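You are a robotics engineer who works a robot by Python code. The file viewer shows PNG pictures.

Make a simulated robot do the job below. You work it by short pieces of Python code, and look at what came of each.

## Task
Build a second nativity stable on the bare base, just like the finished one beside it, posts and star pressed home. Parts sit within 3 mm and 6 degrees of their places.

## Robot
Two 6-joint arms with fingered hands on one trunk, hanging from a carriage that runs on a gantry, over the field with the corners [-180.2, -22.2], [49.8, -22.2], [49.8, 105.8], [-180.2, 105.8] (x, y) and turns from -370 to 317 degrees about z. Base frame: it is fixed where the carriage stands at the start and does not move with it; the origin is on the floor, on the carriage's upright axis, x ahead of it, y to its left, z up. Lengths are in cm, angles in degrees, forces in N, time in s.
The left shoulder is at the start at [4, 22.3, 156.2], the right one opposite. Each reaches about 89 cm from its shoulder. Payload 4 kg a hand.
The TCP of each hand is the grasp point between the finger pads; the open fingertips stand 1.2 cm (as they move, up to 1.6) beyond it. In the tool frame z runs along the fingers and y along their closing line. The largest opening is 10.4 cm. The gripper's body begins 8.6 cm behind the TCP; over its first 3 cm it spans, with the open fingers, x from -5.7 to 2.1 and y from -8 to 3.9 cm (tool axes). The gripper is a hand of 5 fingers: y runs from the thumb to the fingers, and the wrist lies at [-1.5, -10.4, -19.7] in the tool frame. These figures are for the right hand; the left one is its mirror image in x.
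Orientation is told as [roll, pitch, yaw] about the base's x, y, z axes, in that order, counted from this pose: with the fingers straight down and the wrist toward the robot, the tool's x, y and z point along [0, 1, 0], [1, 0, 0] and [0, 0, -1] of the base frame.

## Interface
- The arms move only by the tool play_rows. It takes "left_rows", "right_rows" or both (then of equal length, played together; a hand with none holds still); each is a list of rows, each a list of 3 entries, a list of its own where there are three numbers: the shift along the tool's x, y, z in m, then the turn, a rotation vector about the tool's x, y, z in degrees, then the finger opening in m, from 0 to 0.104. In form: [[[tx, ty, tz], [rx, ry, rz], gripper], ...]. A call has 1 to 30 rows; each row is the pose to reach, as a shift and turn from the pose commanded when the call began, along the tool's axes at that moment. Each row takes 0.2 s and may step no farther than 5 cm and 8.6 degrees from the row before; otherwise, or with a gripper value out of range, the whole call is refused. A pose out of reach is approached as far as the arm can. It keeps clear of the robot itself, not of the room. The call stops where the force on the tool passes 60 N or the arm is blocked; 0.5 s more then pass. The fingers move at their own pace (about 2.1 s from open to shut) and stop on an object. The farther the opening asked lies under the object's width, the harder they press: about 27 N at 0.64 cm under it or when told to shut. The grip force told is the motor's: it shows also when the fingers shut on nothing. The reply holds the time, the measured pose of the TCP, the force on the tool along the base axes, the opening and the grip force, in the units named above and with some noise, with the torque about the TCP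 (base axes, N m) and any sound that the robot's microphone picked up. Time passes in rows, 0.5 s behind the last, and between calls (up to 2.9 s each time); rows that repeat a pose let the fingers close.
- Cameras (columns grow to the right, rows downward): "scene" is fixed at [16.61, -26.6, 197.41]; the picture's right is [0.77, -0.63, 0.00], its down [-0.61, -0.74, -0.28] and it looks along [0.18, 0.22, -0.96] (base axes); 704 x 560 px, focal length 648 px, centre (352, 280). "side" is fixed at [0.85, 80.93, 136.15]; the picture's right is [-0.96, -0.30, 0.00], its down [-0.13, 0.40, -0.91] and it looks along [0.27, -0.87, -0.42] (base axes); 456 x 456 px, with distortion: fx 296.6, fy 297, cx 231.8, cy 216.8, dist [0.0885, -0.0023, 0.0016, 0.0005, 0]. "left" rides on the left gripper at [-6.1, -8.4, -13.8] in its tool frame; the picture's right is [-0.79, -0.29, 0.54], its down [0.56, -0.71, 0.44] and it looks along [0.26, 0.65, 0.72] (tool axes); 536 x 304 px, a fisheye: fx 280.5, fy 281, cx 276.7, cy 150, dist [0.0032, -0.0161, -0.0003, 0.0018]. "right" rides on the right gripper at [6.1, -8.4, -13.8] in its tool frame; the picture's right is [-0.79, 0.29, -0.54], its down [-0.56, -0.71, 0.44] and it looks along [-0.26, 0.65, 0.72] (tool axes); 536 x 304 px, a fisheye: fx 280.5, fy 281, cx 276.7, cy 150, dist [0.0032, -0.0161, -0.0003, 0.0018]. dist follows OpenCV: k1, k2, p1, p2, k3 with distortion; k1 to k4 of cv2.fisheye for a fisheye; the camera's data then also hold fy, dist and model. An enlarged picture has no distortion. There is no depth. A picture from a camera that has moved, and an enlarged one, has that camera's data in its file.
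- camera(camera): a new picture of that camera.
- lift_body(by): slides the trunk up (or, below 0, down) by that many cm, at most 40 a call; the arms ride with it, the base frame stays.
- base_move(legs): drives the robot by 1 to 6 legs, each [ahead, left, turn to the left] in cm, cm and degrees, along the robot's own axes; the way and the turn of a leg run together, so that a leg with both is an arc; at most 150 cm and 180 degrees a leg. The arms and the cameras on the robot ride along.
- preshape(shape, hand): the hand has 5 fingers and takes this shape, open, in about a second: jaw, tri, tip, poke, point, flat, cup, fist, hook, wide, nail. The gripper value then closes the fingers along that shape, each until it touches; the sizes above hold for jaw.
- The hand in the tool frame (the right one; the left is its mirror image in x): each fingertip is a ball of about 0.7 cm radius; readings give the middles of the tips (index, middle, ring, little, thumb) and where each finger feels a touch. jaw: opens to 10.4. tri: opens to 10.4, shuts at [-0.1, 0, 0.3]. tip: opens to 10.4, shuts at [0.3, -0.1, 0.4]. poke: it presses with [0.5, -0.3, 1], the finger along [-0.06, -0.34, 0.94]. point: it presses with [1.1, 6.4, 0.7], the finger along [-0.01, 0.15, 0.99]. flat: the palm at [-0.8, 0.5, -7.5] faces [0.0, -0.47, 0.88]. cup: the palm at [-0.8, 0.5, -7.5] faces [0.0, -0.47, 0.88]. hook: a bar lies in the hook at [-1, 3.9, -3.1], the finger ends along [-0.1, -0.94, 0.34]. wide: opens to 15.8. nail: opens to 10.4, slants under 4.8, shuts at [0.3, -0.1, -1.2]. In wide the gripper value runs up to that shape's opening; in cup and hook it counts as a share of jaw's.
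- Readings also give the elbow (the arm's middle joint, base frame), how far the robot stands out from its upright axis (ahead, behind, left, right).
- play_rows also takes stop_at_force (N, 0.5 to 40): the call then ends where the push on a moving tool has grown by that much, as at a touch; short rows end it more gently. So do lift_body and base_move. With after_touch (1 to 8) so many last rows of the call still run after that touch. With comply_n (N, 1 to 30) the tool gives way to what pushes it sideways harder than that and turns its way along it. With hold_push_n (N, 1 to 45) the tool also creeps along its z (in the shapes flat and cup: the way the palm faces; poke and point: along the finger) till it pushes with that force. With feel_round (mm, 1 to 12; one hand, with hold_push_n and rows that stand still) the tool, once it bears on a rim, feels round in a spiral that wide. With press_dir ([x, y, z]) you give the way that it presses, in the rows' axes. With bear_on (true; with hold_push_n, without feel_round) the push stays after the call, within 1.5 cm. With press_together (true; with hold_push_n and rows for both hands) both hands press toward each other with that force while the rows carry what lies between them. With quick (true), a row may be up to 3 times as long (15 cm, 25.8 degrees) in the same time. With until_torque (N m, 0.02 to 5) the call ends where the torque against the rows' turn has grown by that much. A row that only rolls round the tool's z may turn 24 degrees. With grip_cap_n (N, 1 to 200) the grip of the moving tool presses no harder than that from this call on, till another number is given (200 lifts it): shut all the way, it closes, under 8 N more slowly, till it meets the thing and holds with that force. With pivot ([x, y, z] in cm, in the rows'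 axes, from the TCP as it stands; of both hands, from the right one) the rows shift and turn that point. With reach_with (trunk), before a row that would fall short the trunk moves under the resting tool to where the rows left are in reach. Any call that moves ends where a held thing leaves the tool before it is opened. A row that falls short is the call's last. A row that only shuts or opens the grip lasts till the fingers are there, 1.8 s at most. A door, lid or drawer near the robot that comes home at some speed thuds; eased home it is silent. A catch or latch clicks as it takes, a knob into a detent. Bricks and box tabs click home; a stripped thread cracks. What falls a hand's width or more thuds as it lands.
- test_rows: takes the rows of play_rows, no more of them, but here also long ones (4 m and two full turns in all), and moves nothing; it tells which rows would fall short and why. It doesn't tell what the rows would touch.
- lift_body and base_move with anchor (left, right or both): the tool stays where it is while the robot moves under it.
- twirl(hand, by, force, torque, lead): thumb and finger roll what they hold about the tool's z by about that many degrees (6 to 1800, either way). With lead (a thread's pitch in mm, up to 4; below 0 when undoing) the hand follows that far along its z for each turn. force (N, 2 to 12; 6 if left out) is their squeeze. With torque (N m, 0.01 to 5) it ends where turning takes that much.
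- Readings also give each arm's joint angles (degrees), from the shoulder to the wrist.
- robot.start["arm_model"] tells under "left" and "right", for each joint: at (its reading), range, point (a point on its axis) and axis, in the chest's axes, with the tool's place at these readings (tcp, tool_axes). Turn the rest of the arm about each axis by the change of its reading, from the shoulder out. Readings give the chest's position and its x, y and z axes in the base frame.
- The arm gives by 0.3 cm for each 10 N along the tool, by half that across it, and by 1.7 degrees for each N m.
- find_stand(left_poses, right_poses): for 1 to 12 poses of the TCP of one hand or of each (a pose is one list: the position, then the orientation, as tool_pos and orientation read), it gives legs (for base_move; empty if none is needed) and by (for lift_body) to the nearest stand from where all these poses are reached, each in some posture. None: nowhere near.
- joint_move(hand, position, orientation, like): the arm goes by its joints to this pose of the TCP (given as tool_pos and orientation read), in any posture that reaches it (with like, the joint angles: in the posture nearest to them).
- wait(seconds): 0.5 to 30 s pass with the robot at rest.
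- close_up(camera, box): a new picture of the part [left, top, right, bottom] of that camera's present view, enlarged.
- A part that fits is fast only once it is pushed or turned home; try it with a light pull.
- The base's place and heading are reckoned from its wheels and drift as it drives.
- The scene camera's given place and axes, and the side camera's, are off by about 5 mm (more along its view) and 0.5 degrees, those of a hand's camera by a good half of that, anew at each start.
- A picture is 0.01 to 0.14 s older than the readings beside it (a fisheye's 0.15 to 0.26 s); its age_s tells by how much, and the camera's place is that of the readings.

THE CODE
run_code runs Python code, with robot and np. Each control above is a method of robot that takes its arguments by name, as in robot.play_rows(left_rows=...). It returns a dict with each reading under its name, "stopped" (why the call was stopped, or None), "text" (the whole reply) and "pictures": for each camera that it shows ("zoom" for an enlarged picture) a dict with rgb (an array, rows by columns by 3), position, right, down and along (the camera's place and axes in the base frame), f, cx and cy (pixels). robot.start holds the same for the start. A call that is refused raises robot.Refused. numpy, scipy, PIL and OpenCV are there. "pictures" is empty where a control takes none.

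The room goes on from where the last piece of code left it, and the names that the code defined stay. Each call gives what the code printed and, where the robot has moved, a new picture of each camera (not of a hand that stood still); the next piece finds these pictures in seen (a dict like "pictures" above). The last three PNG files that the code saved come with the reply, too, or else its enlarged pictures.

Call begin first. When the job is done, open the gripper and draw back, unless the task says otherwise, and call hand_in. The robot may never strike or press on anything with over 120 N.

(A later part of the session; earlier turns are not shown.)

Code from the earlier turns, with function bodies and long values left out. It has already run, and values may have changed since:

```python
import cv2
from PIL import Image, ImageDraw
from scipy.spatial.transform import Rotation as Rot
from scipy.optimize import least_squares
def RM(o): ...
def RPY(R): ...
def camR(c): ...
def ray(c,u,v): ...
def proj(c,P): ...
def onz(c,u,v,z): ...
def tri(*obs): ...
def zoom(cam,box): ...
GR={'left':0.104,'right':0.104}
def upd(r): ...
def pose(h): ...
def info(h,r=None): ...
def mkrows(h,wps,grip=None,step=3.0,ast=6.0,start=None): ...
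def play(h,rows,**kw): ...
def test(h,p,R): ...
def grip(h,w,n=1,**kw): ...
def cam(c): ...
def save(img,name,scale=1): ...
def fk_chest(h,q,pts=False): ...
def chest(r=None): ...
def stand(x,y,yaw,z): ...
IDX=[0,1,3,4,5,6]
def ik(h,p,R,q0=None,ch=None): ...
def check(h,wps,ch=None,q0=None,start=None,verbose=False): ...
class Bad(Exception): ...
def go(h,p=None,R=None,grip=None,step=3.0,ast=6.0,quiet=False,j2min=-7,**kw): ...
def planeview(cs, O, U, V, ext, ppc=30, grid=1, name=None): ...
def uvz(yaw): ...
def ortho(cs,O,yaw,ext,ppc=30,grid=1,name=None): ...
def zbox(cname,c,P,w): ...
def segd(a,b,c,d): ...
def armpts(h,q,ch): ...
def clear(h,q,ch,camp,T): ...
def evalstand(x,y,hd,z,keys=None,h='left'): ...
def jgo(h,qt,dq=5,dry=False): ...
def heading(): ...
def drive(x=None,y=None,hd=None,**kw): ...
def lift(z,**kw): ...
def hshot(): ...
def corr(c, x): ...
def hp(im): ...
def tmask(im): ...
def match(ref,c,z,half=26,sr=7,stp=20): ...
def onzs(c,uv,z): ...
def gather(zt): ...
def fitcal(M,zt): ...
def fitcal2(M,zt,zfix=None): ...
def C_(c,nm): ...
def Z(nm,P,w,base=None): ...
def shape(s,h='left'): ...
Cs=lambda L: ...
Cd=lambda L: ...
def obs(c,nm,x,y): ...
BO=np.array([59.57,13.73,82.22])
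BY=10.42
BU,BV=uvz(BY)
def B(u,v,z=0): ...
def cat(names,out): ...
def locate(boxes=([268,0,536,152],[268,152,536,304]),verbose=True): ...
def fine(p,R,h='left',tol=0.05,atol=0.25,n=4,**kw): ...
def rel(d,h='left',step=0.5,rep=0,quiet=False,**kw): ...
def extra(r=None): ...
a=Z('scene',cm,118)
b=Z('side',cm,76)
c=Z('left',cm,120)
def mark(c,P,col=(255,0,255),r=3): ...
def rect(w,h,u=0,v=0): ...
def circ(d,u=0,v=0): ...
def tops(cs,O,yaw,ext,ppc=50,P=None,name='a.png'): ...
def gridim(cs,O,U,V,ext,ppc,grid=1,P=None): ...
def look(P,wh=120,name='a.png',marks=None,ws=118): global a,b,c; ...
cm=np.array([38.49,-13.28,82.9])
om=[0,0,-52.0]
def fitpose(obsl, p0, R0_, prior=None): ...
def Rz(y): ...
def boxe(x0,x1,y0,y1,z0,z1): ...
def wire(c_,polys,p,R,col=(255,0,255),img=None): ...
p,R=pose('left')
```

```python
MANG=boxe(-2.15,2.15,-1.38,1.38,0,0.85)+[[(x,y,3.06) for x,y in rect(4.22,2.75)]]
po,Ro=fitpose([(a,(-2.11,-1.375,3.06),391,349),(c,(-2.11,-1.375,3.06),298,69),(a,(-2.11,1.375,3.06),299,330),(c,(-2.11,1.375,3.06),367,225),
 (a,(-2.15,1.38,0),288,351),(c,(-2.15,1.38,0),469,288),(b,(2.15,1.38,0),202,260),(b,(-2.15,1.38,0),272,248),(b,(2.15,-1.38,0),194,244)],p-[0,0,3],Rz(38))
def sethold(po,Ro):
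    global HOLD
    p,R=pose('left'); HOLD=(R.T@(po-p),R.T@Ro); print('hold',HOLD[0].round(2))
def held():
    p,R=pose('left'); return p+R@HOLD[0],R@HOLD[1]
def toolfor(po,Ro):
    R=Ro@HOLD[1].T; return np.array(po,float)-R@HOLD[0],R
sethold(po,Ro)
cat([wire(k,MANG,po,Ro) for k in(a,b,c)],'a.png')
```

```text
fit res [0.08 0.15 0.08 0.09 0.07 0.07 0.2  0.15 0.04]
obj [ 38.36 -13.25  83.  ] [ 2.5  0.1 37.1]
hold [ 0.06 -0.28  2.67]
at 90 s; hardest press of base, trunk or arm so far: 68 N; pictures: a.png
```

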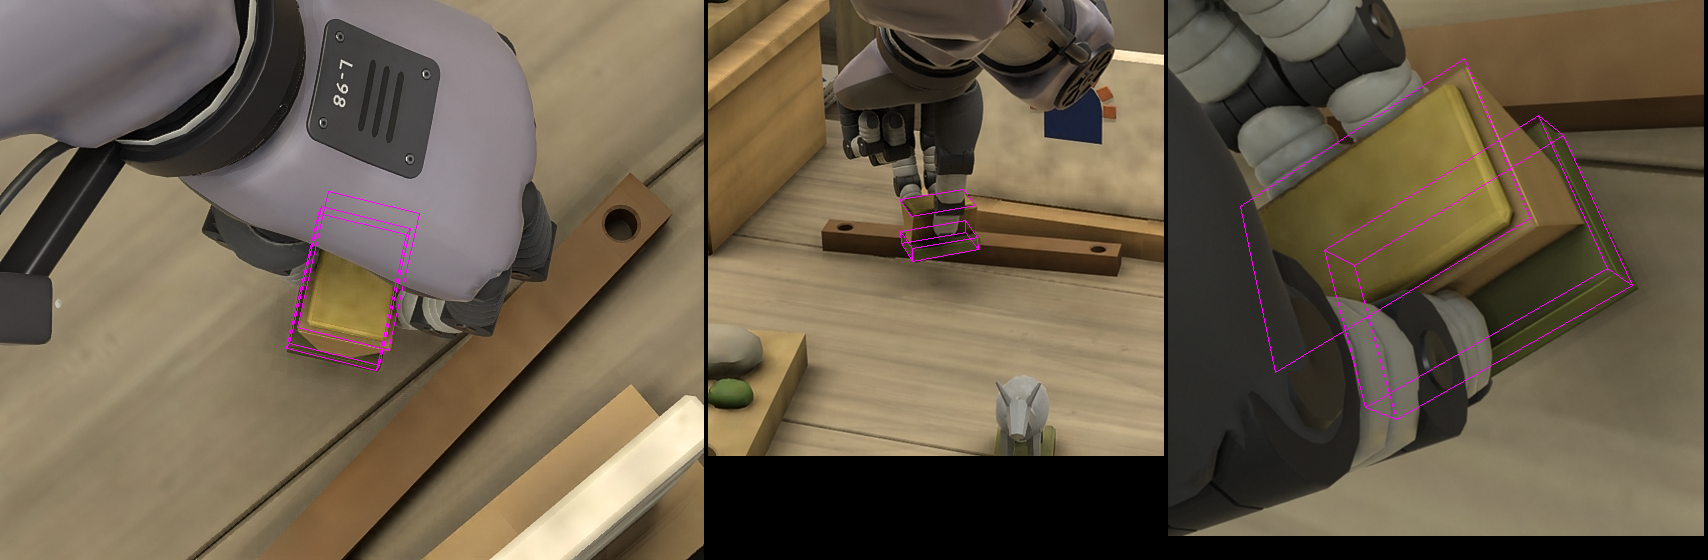

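```python
go('left',[36,-10,100],[0,0,-70],step=2,ast=4)
drive(28,63)
tgt=B(0,-0.4,-0.55)
pt,Rt=toolfor(tgt+[0,0,5],Rz(BY)); print(pt,RPY(Rt))
go('left',pt,Rt,step=2,ast=4)
pt,Rt=toolfor(tgt+[0,0,3],Rz(BY)); go('left',pt,Rt,step=1)
pt,Rt=toolfor(tgt+[0,0,1.3],Rz(BY)); go('left',pt,Rt,step=0.6); extra()
def show(polys,P=None,name='a.png',wh=120,tg=None):
    po,Ro=held(); look(po if P is None else P,wh,None)
    ims=[wire(k,polys,po,Ro) for k in(a,b,c)]
    if tg is not None: ims=[wire(k,tg,BO,Rz(BY),(0,255,255),i) for k,i in zip((a,b,c),ims)]
    cat(ims,name); print('held at',(Rz(BY).T@(po-BO)).round(2),Rot.from_matrix(Rz(BY).T@Ro).as_euler('xyz',degrees=True).round(1))
z0=lambda pl,z=0:[(u,v,z) for u,v in pl]
BOARD=[z0(rect(4.69,3.11,0,-0.4)),z0(rect(7.1,3.52,-5.19,-5.79)),z0(rect(7.1,3.52,5.19,-5.79)),z0(rect(10.25,1.26,0,-10)),z0(circ(3.62,-16.28,1.02)),z0(circ(1.12,-8.59,0)),z0(circ(1.12,8.59,0))]
show(MANG,tg=BOARD)
```

```text
left t 91.9 pos [35.97, -9.63, 99.88] ori [0.0, -0.2, -70.1] F [0.0, -0.4, -0.3] T [0.01, 0.02, 0.02] w 1.87 g 9.8 stop: None
drive [27.82, 63.81, -88.3] [27.97, 63.49, 149.83] -88.41 [63.9, 11.0, 99.89] [0.0, 0.0, -69.9] None
[59.6  13.16 89.35] [  0.35  -2.45 -78.73]
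left t 96.0 pos [59.57, 13.34, 89.41] ori [0.3, -2.7, -78.8] F [0.0, 0.5, -0.4] T [-0.02, -0.01, 0.01] w 1.86 g 9.6 stop: None
left t 97.0 pos [59.79, 13.02, 87.17] ori [0.8, -2.4, -78.9] F [0.0, 0.1, 0.2] T [0.02, -0.01, -0.01] w 1.86 g 10.1 stop: None
left t 97.9 pos [59.57, 13.25, 85.69] ori [0.1, -2.1, -78.8] F [-0.1, -0.8, 0.0] T [0.02, -0.01, -0.02] w 1.86 g 10.6 stop: None
   | left_fingertips: [[-0.73, 1.42, 0.35], [1.04, 1.38, 0.4], [2.74, -0.47, -6.5], [4.24, -0.79, -6.96], [-0.02, -1.91, 0.33]] | left_touch: [[-0.73, 0.96, 0.22], [1.0, 1.0, 0.16], -, -, [-0.07, -1.42, 0.16]]
held at [-0.02 -0.29  0.79] [ 0.3  0.3 -0.1]
at 98 s; hardest press of base, trunk or arm so far: 68 N; pictures: scene, right, left, side, a.png
```

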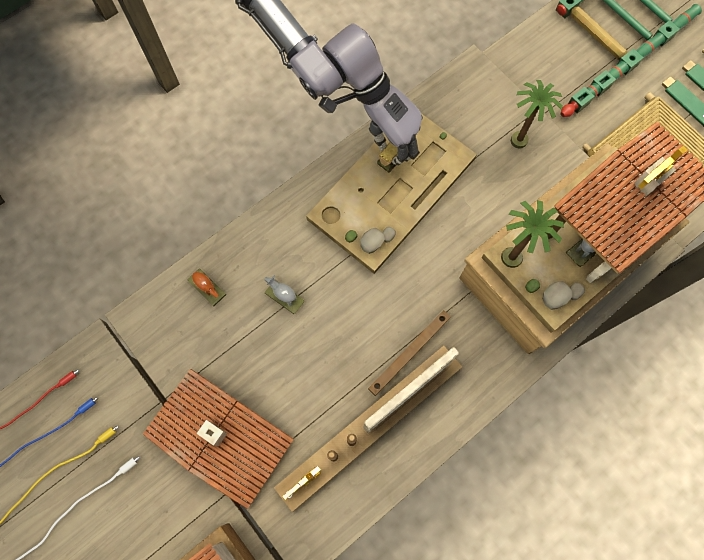

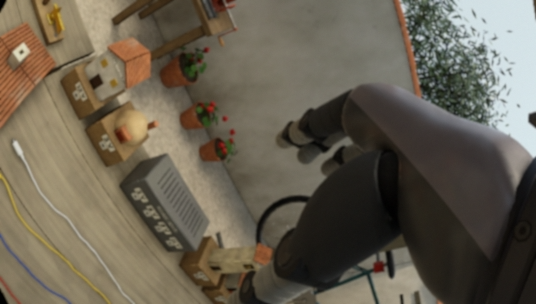

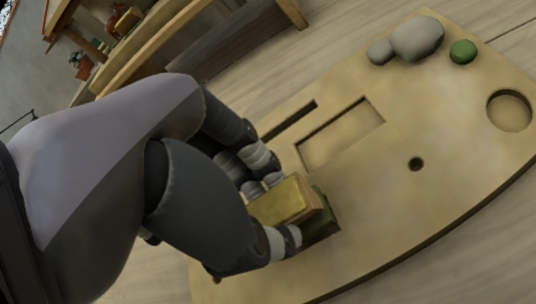

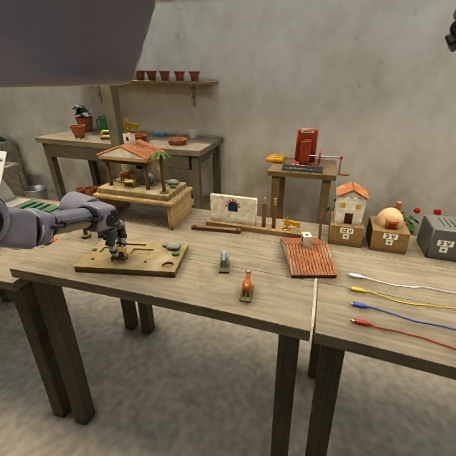

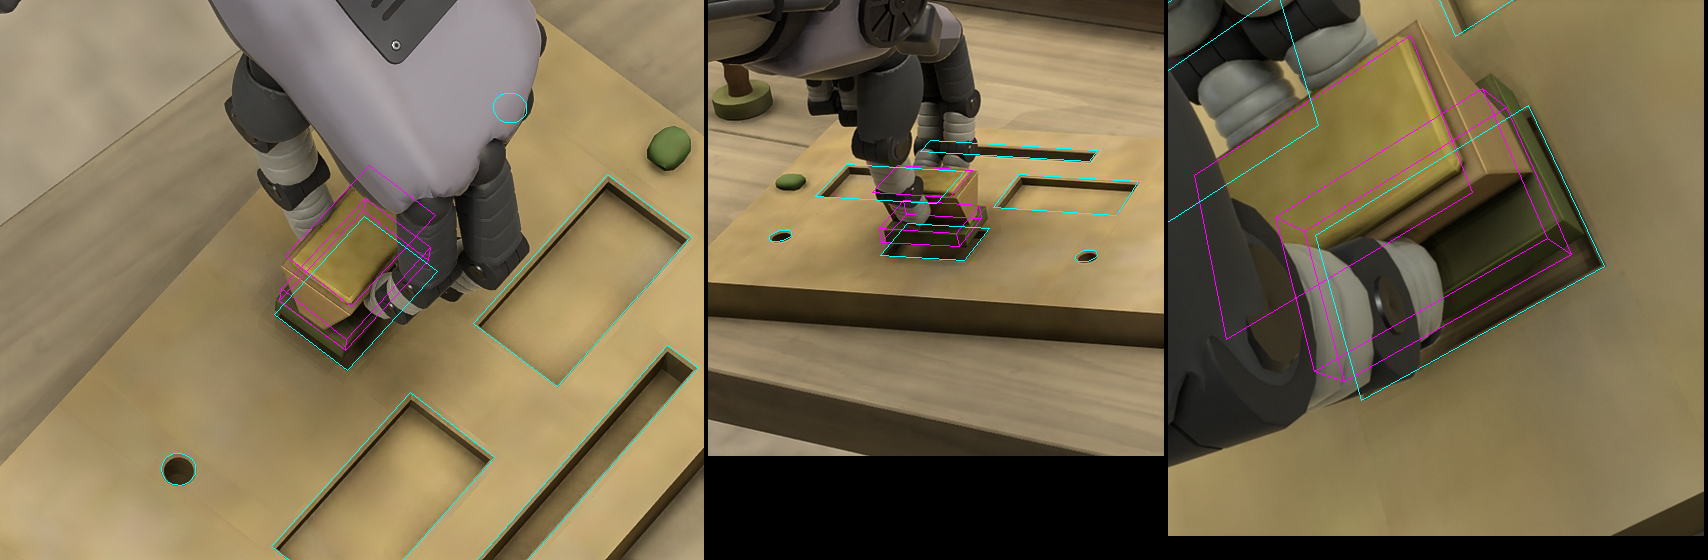

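```python
po,Ro=held()
po,Ro=fitpose([(a,(-2.11,-1.375,3.06),351,313),(c,(-2.11,-1.375,3.06),248,21),(b,(-2.11,-1.375,3.06),270,174),(a,(-2.11,1.375,3.06),282,267),(c,(-2.11,1.375,3.06),316,176),(b,(-2.11,1.375,3.06),249,193),
 (a,(-2.15,1.38,0),274,305),(c,(-2.15,1.38,0),420,235),(b,(-2.15,1.38,0),256,246),(b,(-2.15,-1.38,0),278,222),(b,(2.15,1.38,0),177,241)],po,Ro)
print(Rz(BY).T@(po-BO))
tops([a,b,c],B(0,-0.4,po[2]-BO[2]+3.06),BY,[-4,4,-3,3],ppc=60,P=[rect(4.22,2.75)])
cat([cv2.resize(wire(k,MANG,po,Ro)[y:y+280,x:x+280],None,fx=2,fy=2) for k,x,y in((a,220,120),(b,90,80),(c,170,10))],'b.png')
```

```text
fit res [0.09 0.09 0.19 0.07 0.11 0.08 0.02 0.15 0.02 0.07 0.07]
obj [59.34 13.51 83.02] [ 4.  -0.4 12.6]
[-0.26 -0.18  0.8 ]
at 98 s; hardest press of base, trunk or arm so far: 68 N; pictures: a.png, b.png
```

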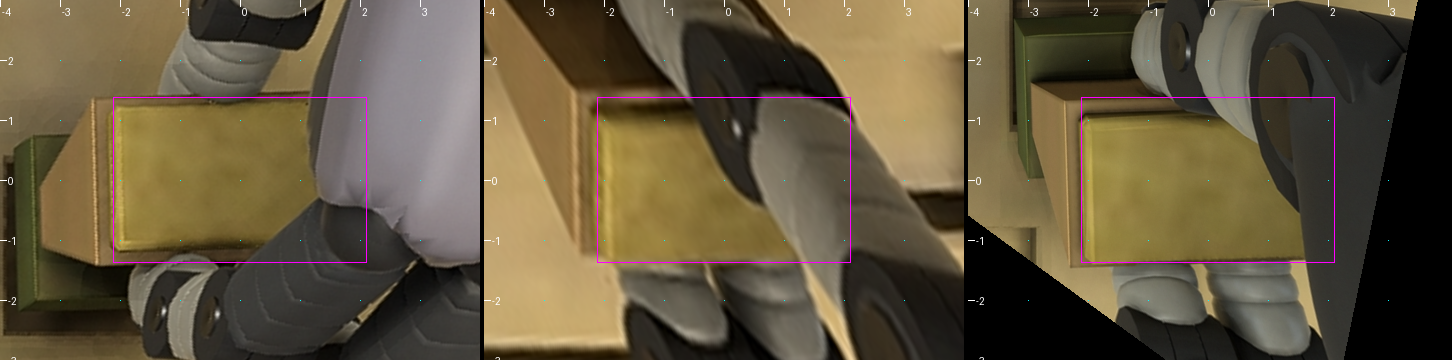

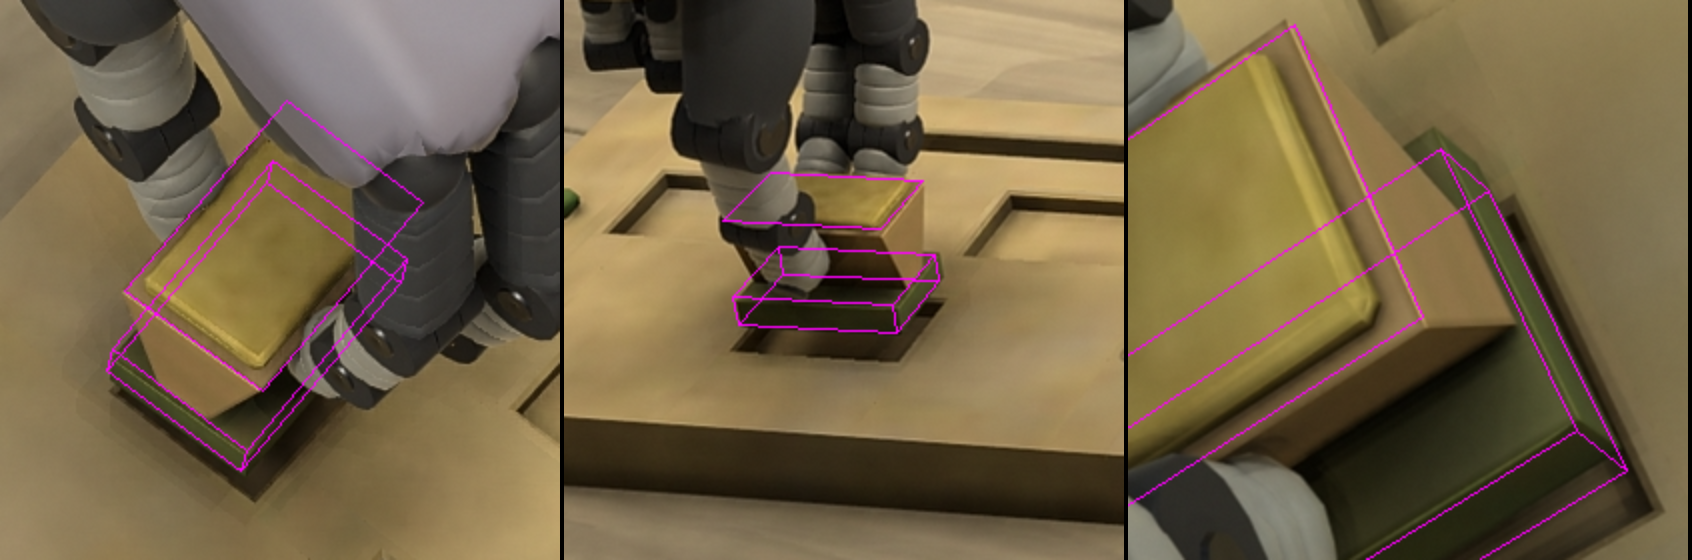

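```python
sethold(po-BU*0.03,Ro)
pt,Rt=toolfor(tgt+[0,0,0.85],Rz(BY)); go('left',pt,Rt,step=0.3,ast=1.5,stop_at_force=4)
print((Rz(BY).T@(held()[0]-BO)).round(2))
pt,Rt=toolfor(tgt+[0,0,-0.15],Rz(BY)); go('left',pt,Rt,step=0.12,stop_at_force=3); extra()
r=upd(robot.wait(seconds=0.5)); extra()
show(MANG,tg=BOARD)
cat([cv2.resize(k['rgb'][y:y+280,x:x+280],None,fx=2,fy=2) for k,x,y in((a,220,120),(b,90,80),(c,170,10))],'b.png')
```

```text
hold [-0.21 -0.39  2.65]
left t 99.6 pos [59.84, 13.39, 85.12] ori [-0.3, -6.3, -80.6] F [-0.3, -0.2, -0.6] T [0.0, 0.0, 0.0] w 1.86 g 9.9 stop: None
[-0.01 -0.28  0.22]
left t 101.7 pos [59.81, 13.02, 84.27] ori [-0.4, -6.3, -81.3] F [0.3, -0.1, 0.0] T [0.0, 0.0, 0.0] w 1.4 g 10.2 stop: None
   | left_fingertips: [[-0.59, 1.18, 0.44], [1.0, 1.2, 0.26], [2.74, -0.47, -6.5], [4.28, -0.75, -7.16], [0.04, -1.64, 0.29]] | left_touch: [[-0.74, 0.74, 0.33], [0.95, 0.82, 0.28], -, -, [0.02, -1.21, 0.1]]
   | left_mean force: [-0.29, -0.27, -0.25] | left_fingertips: [[-0.59, 1.18, 0.44], [1.0, 1.2, 0.26], [2.74, -0.47, -6.5], [4.28, -0.75, -7.16], [0.04, -1.64, 0.29]] | left_touch: [[-0.7, 0.82, 0.26], [0.9, 0.81, 0.22], -, -, [0.04, -1.18, 0.12]]
held at [-0.21 -0.69 -0.5 ] [-0.3  0.2 -0.3]
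at 102 s; hardest press of base, trunk or arm so far: 68 N; pictures: scene, left, side, a.png, b.png
```

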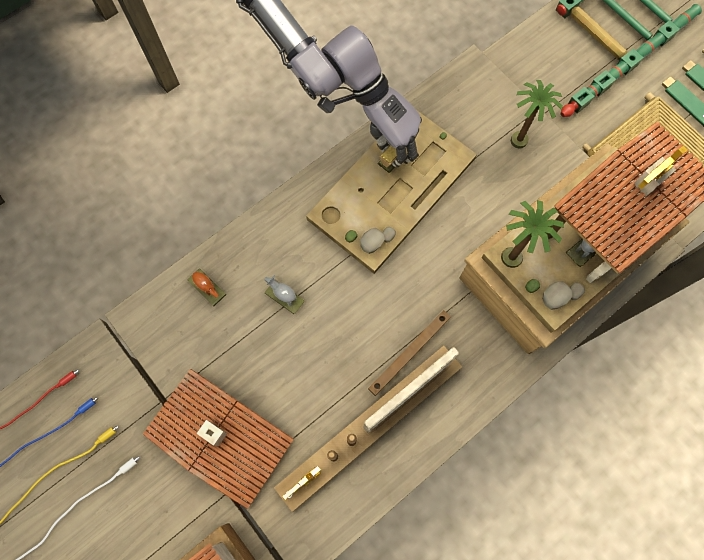

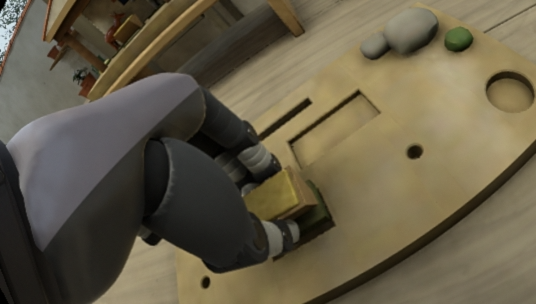

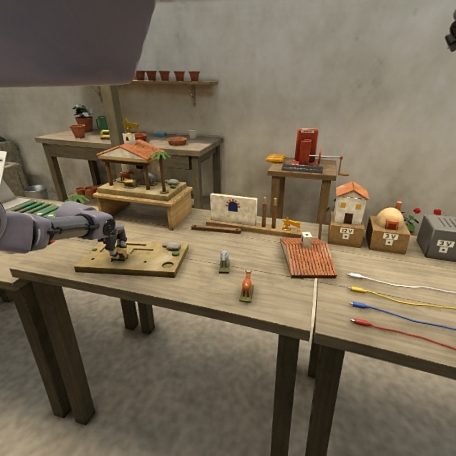

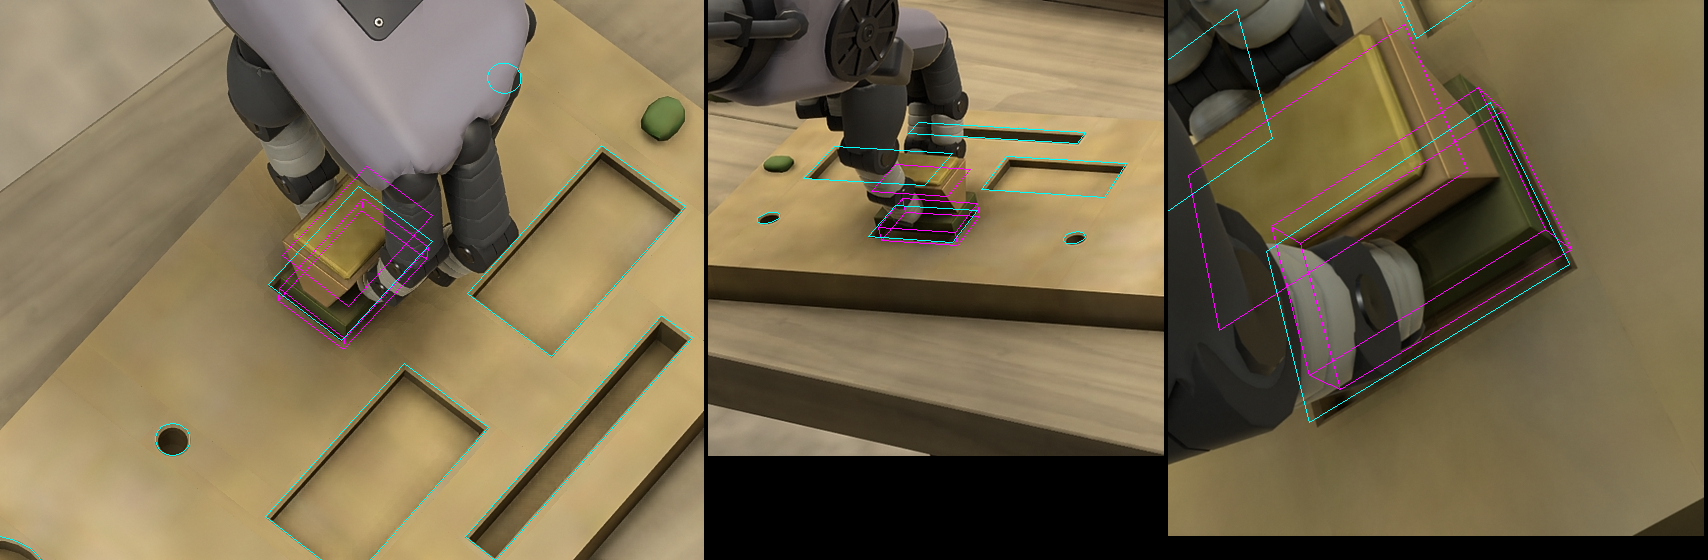

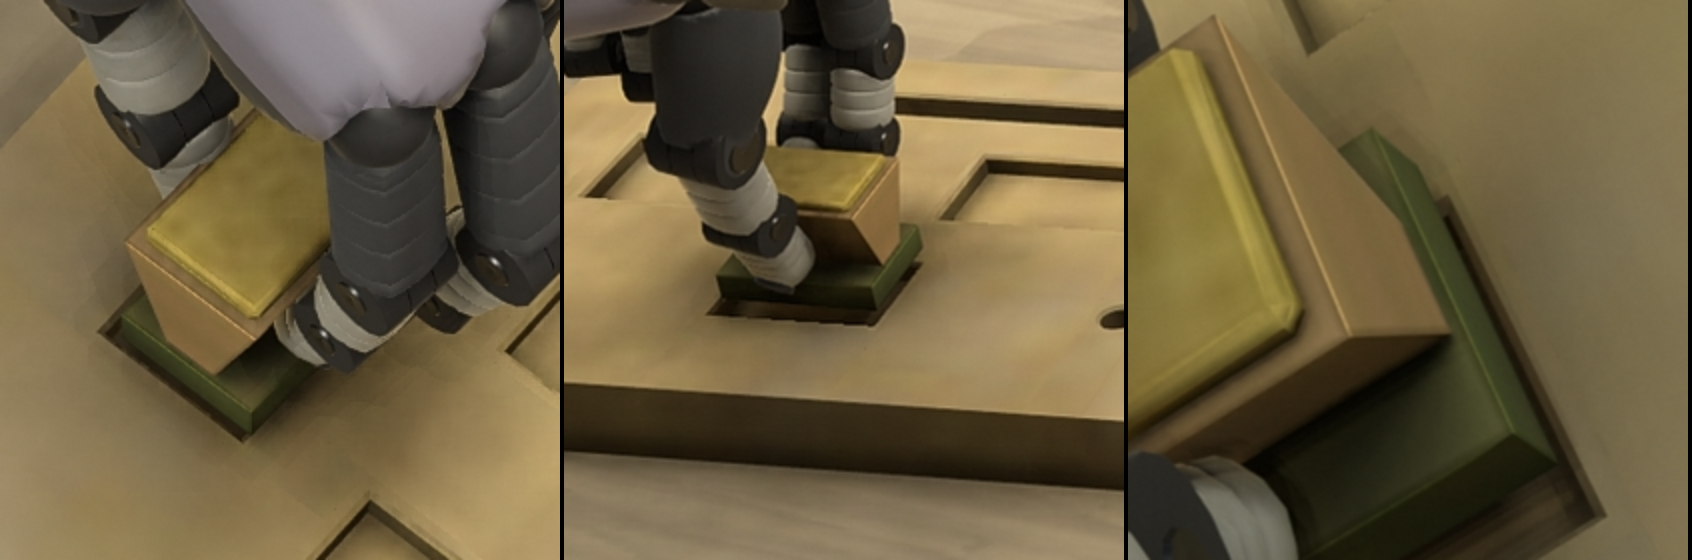

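```python
rel(BV*0.12,step=0.04,stop_at_force=4)
look(B(0,-0.4,0),name=None)
cat([cv2.resize(k['rgb'][y:y+280,x:x+280],None,fx=2,fy=2) for k,x,y in((a,220,120),(b,90,80),(c,170,80))],'b.png')
print('rimA');
tops([a,b,c],B(0,-0.4,0.85),BY,[-4,4,-3,3],ppc=60,P=[rect(4.3,2.76)])
```

```text
left t 103.2 pos [59.74, 13.2, 84.46] ori [-0.4, -6.4, -81.3] F [-0.2, 0.1, -0.3] T [0.01, 0.0, 0.0] w 1.4 g 10.0 stop: None
rimA
at 103 s; hardest press of base, trunk or arm so far: 68 N; pictures: scene, side, b.png, a.png
```

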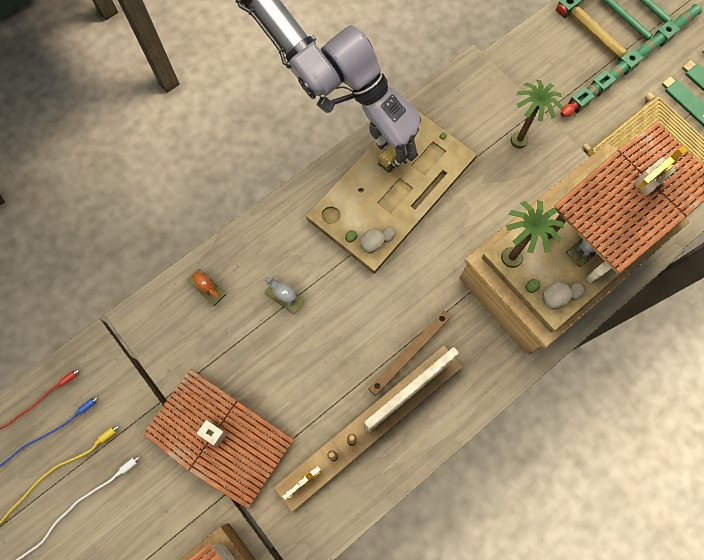

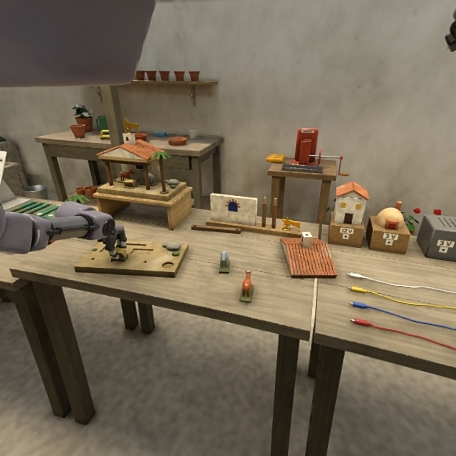

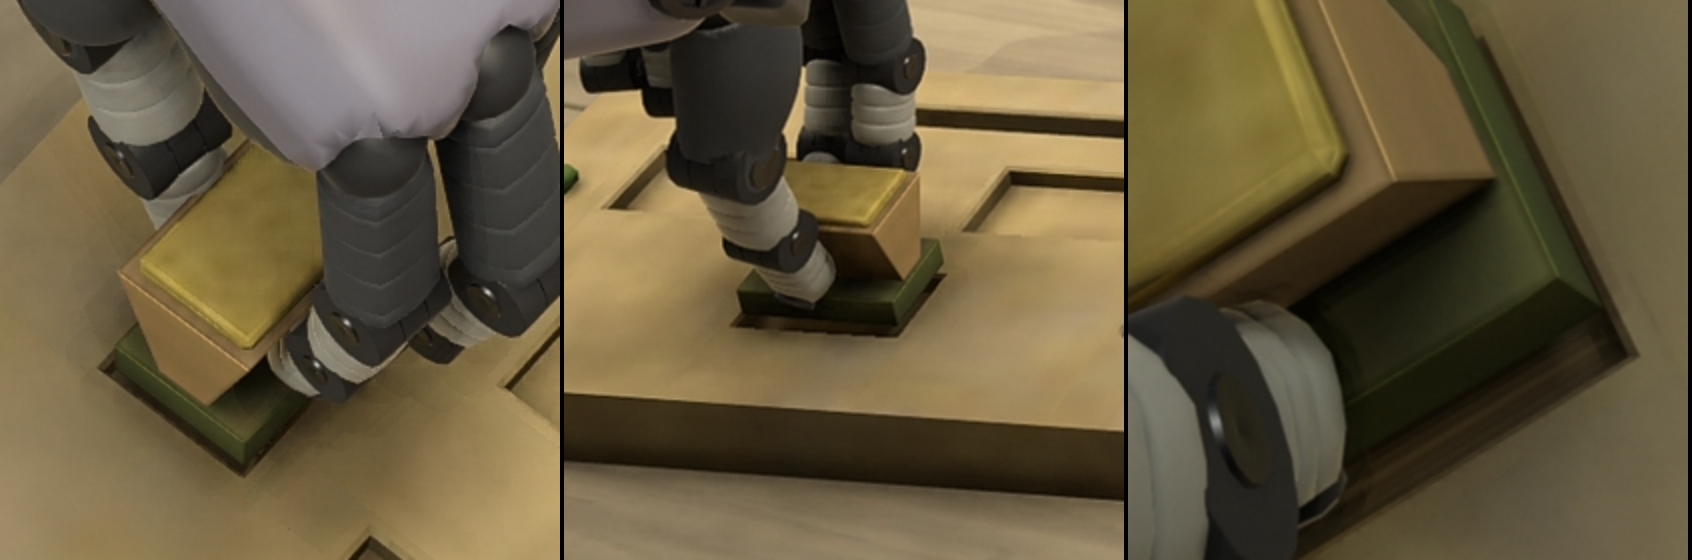

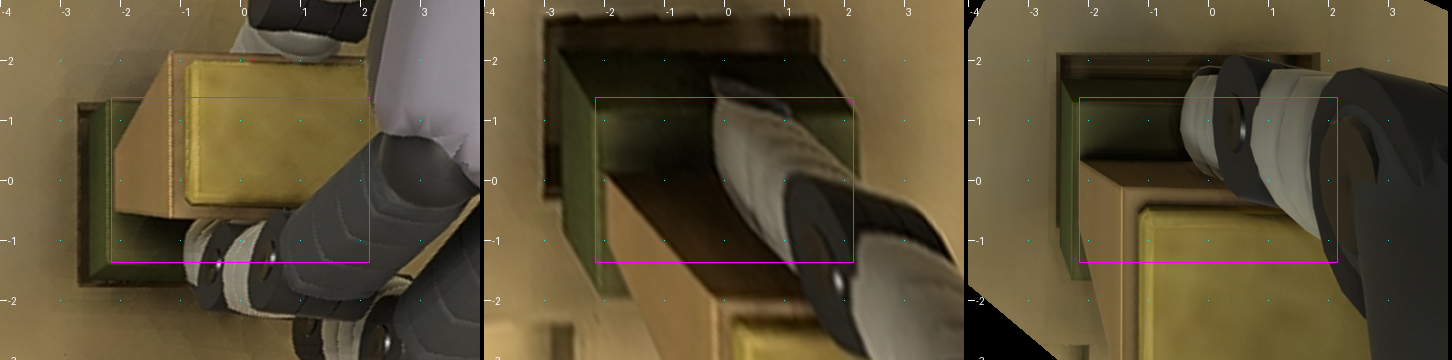

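```python
rel(BV*0.08+[0,0,-0.5],step=0.1,stop_at_force=4); extra()
look(B(0,-0.4,0),name=None)
cat([cv2.resize(k['rgb'][y:y+280,x:x+280],None,fx=2,fy=2) for k,x,y in((a,220,120),(b,90,80),(c,170,80))],'b.png')
```

```text
left t 104.8 pos [59.68, 13.19, 83.56] ori [-0.4, -6.3, -81.3] F [0.1, 0.4, -0.9] T [0.0, 0.02, 0.0] w 1.39 g 10.2 stop: None
   | left_fingertips: [[-0.59, 1.18, 0.44], [1.0, 1.2, 0.26], [2.74, -0.47, -6.5], [4.28, -0.75, -7.16], [0.04, -1.64, 0.29]] | left_touch: [[-0.66, 0.8, 0.35], [0.97, 0.69, 0.34], -, -, [-0.05, -1.24, 0.12]]
at 105 s; hardest press of base, trunk or arm so far: 68 N; pictures: scene, left, side, b.png
```

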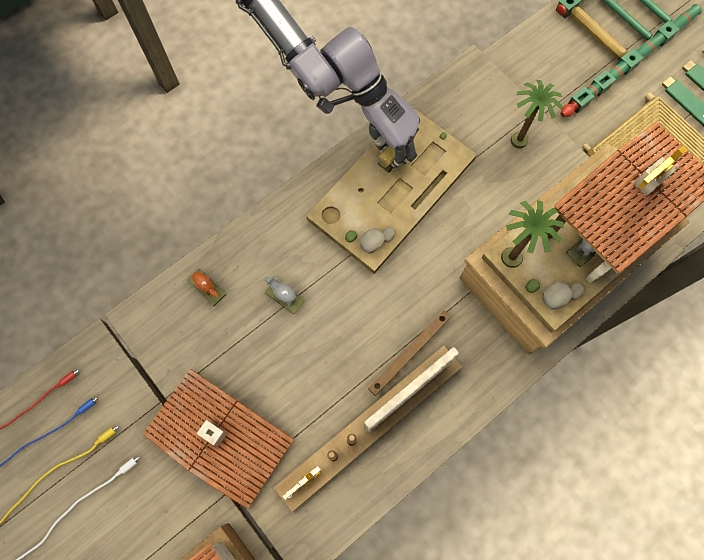

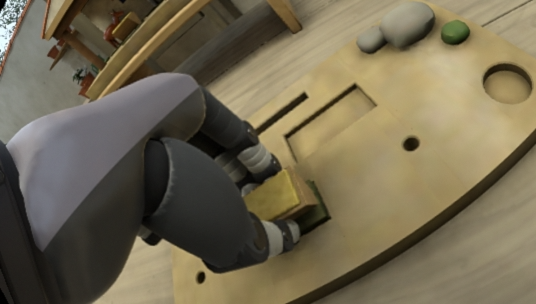

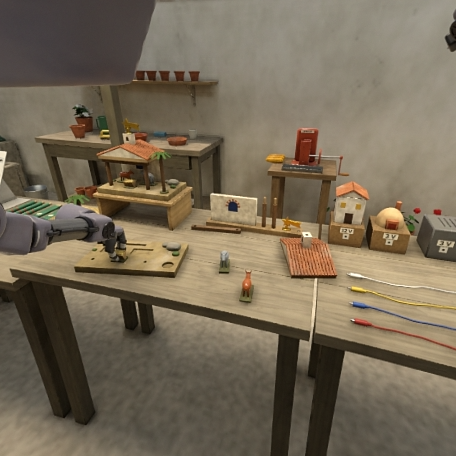

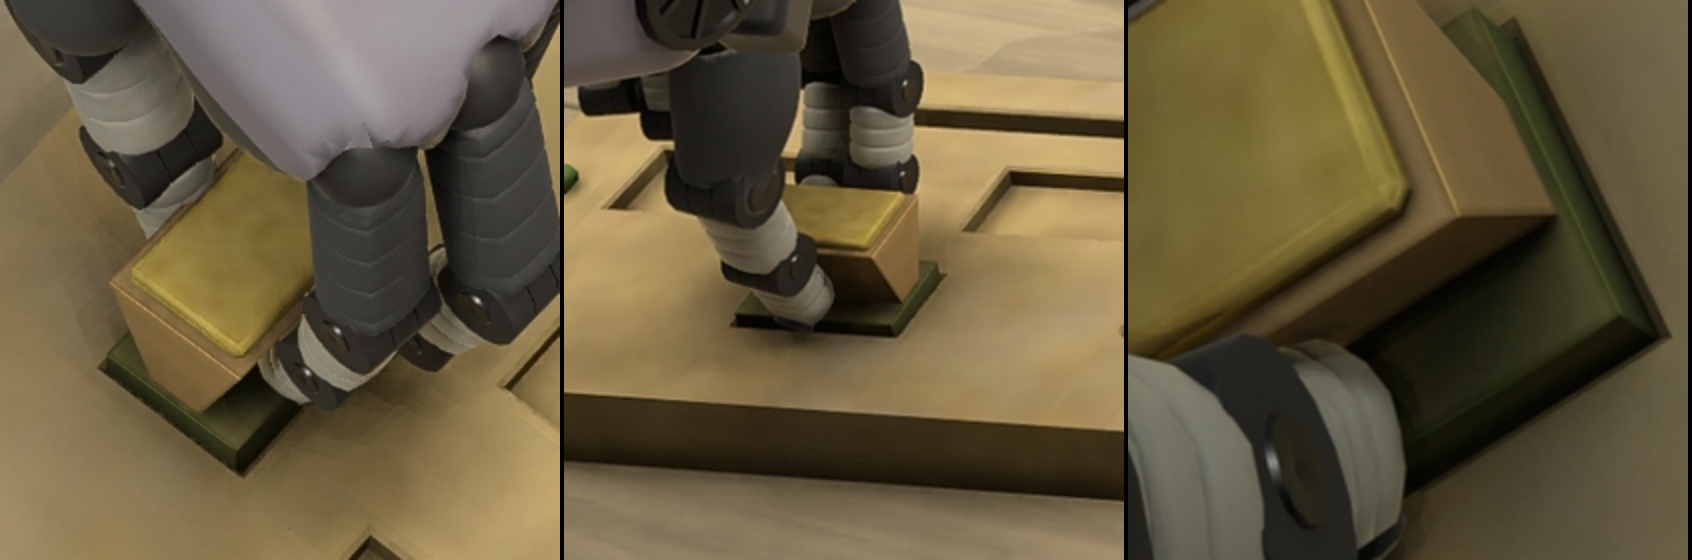

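```python
grip('left',4.6,n=2); extra()
rel([0,0,5],step=1); extra()
go('left',[58,14,100],[0,0,-80])
look(B(0,-0.4,1),name=None)
cat([wire(k,MANG,B(0,-0.4,-0.55),Rz(BY)) for k in(a,b,c)],'a.png')
cat([cv2.resize(k['rgb'][y:y+280,x:x+280],None,fx=2,fy=2) for k,x,y in((a,220,120),(b,90,80),(c,130,120))],'b.png')
```

```text
left t 106.6 pos [59.68, 13.17, 83.59] ori [-0.4, -6.4, -81.3] F [-0.9, -0.6, 0.0] T [-0.04, -0.01, -0.02] w 4.6 g 0.0 stop: None
   | left_mean force: [0.21, -0.06, -0.31] | left_fingertips: [[-0.76, 3.0, 0.34], [0.96, 3.0, 0.38], [2.54, -0.72, -5.52], [4.2, -0.99, -6.28], [-0.04, -3.12, 0.32]]
left t 108.1 pos [59.48, 13.44, 88.71] ori [-0.4, -6.4, -81.3] F [-0.3, -0.3, 0.6] T [-0.01, 0.02, -0.01] w 4.64 g 0.0 stop: None
   | left_fingertips: [[-0.76, 3.0, 0.34], [0.96, 3.0, 0.38], [2.54, -0.72, -5.52], [4.2, -0.99, -6.28], [-0.04, -3.12, 0.32]]
left t 109.4 pos [58.33, 13.42, 99.9] ori [0.3, 0.4, -79.8] F [0.2, 0.1, -0.4] T [0.02, -0.02, 0.0] w 4.64 g 0.1 stop: None
!! short by 0.6747592163134919
at 109 s; hardest press of base, trunk or arm so far: 68 N; pictures: scene, left, side, a.png, b.png
```

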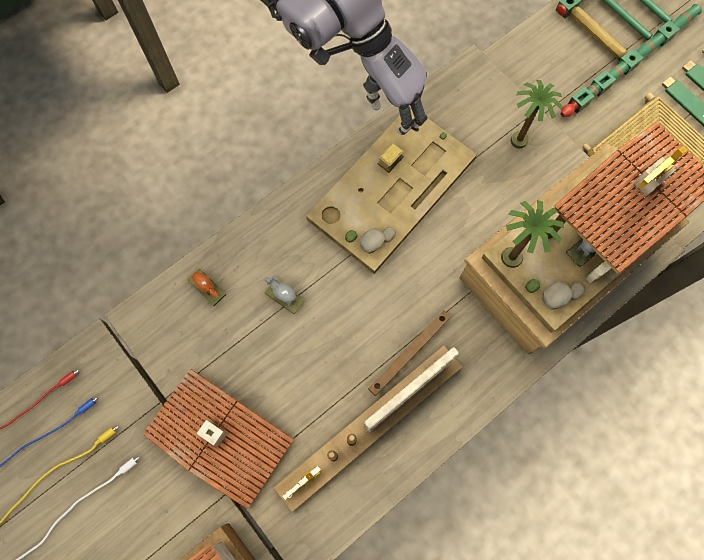

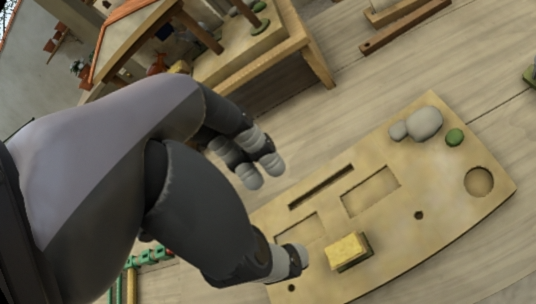

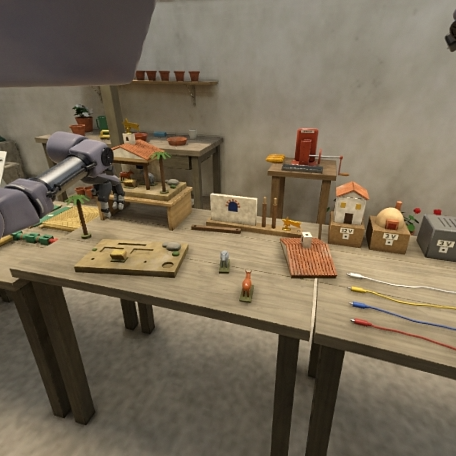

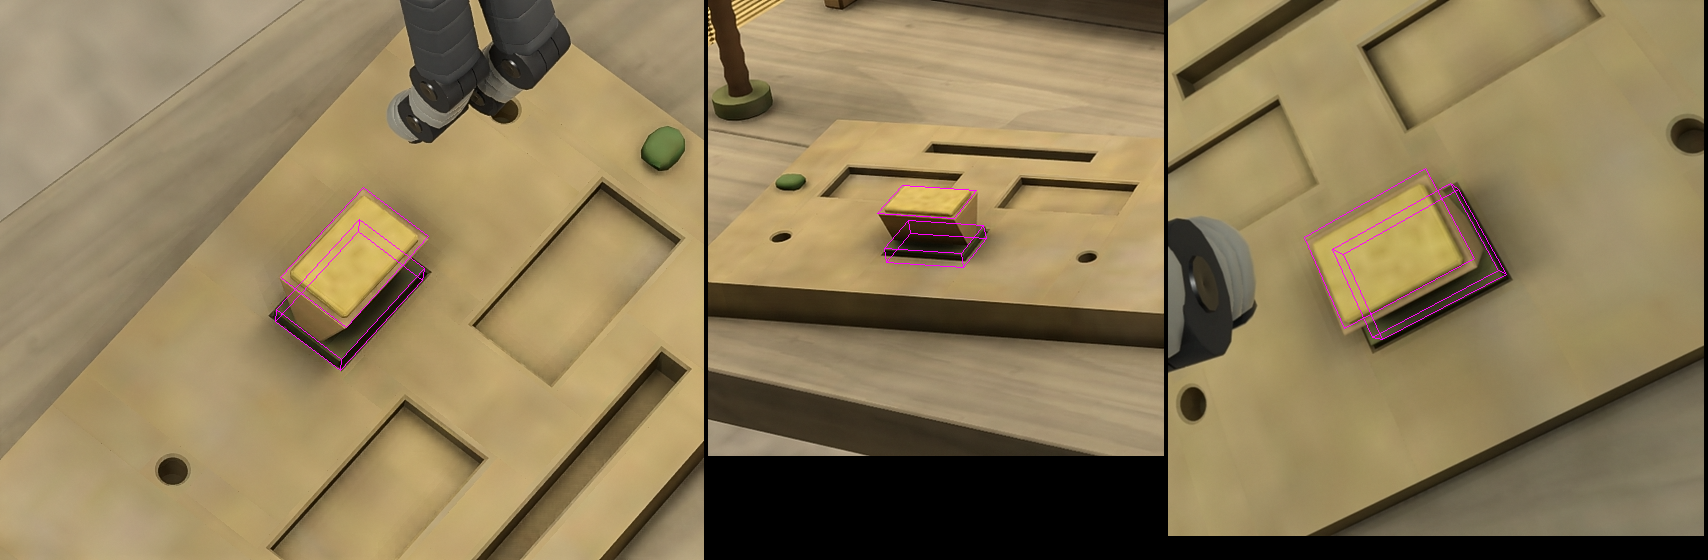

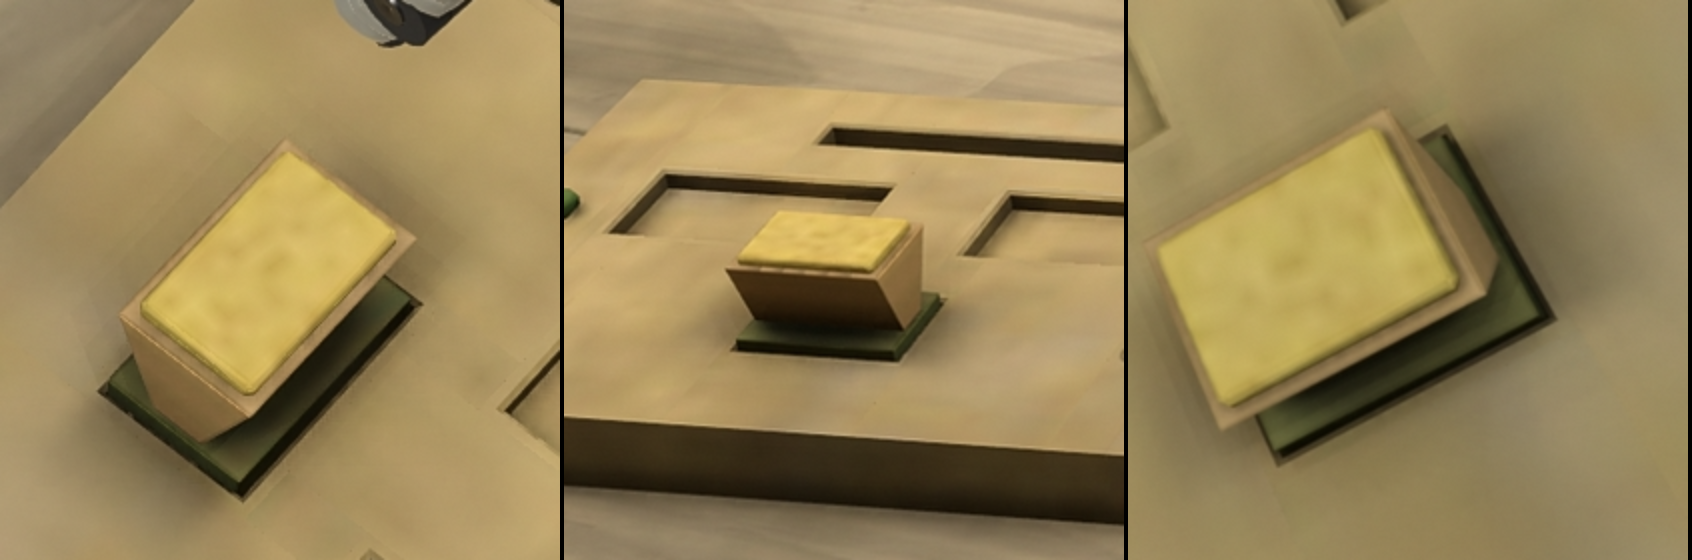

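```python
p0,Ra=pose('left'); cmd=p0.copy(); qref,_=ik('left',p0,Ra); LOG=[]
qc_prev=qref.copy()
for d in [(0,0,-1),(0,0,-1),(0,0,1),(0,0,-.2),(0,0,-1),(.3,0,0),(.3,0,0),(-.1,0,0),(-.3,0,0),(0,.3,0),(0,.05,0),(0,-.05,0),(0,-.3,0),(0,0,-1),(0.02,0.02,-.3),(0,0,1.5)]:
    d=np.array(d,float); cmd=cmd+d
    r=play('left',[[(Ra.T@d/100).tolist(),[0,0,0],GR['left']]])
    p,R=pose('left'); qm,_=ik('left',p,R); qc,_=ik('left',cmd,Ra)
    print(d,'err',(p-cmd).round(2),'dq',(qc-qc_prev)[IDX].round(2),'qerr',(qm-qc)[IDX].round(2)); qc_prev=qc
print(r['left_joint angles'])
```

```text
[ 0.  0. -1.] err [-0.21 -0.02 -0.04] dq [-0.21 -0.03 -1.64 -0.11  1.83  0.2 ] qerr [ 0.02 -0.35 -0.1  -0.34  0.08 -0.03]
[ 0.  0. -1.] err [-0.29  0.05  0.06] dq [-0.13  0.01 -1.72 -0.09  1.84  0.21] qerr [-0.08 -0.47  0.22 -0.44 -0.13 -0.05]
[0. 0. 1.] err [-0.13  0.19  0.06] dq [ 0.13 -0.01  1.72  0.09 -1.84 -0.21] qerr [-0.37 -0.21  0.51 -0.22 -0.04 -0.03]
[ 0.   0.  -0.2] err [-0.24  0.31  0.16] dq [-0.    0.02 -0.35 -0.    0.37  0.04] qerr [-0.49 -0.38  0.89 -0.34 -0.39 -0.08]
[ 0.  0. -1.] err [-0.28  0.39  0.03] dq [-0.16 -0.03 -1.7  -0.12  1.84  0.21] qerr [-0.65 -0.43  0.83 -0.41 -0.17 -0.05]
[0.3 0.  0. ] err [-0.25  0.3   0.2 ] dq [ 0.03  0.48 -0.05  0.47  0.02  0.03] qerr [-0.49 -0.38  0.96 -0.35 -0.46 -0.07]
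[0.3 0.  0. ] err [-0.23  0.37  0.09] dq [ 0.26  0.49 -0.29  0.48  0.04  0.03] qerr [-0.62 -0.34  0.91 -0.32 -0.29 -0.04]
[-0.1  0.   0. ] err [-0.14  0.32  0.09] dq [-0.02 -0.12  0.03 -0.12 -0.02 -0.01] qerr [-0.53 -0.2   0.8  -0.18 -0.27 -0.03]
[-0.3  0.   0. ] err [-0.24  0.33  0.13] dq [-0.01 -0.45  0.03 -0.45 -0.02 -0.03] qerr [-0.55 -0.36  0.89 -0.34 -0.35 -0.06]
[0.  0.3 0. ] err [-0.21  0.44  0.14] dq [-0.48 -0.01  0.56  0.   -0.08  0.  ] qerr [-0.72 -0.31  1.12 -0.28 -0.39 -0.06]
[0.   0.05 0.  ] err [-0.22  0.36  0.15] dq [-0.11  0.    0.12  0.   -0.02  0.  ] qerr [-0.59 -0.33  0.98 -0.3  -0.38 -0.06]
[ 0.   -0.05  0.  ] err [-0.22  0.4   0.15] dq [ 0.08 -0.   -0.1  -0.    0.01  0.  ] qerr [-0.66 -0.33  1.06 -0.3  -0.4  -0.06]
[ 0.  -0.3  0. ] err [-0.16  0.35  0.25] dq [ 0.52 -0.02 -0.61 -0.02  0.09  0.  ] qerr [-0.56 -0.23  1.14 -0.2  -0.57 -0.07]
[ 0.  0. -1.] err [-0.17  0.35  0.12] dq [-0.06 -0.02 -1.8  -0.12  1.85  0.2 ] qerr [-0.59 -0.24  0.92 -0.22 -0.33 -0.04]
[ 0.02  0.02 -0.3 ] err [-0.06  0.23  0.25] dq [-0.06  0.03 -0.49 -0.    0.55  0.06] qerr [-0.38 -0.07  0.92 -0.05 -0.54 -0.06]
[0.  0.  1.5] err [-0.09  0.17  0.25] dq [ 0.09  0.03  2.7   0.18 -2.78 -0.3 ] qerr [-0.32 -0.14  0.81 -0.13 -0.39 -0.05]
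[3.9, 0.7, 0.0, 94.6, -5.4, -62.2, 9.7]
at 118 s; hardest press of base, trunk or arm so far: 68 N; pictures: scene, left, side
```

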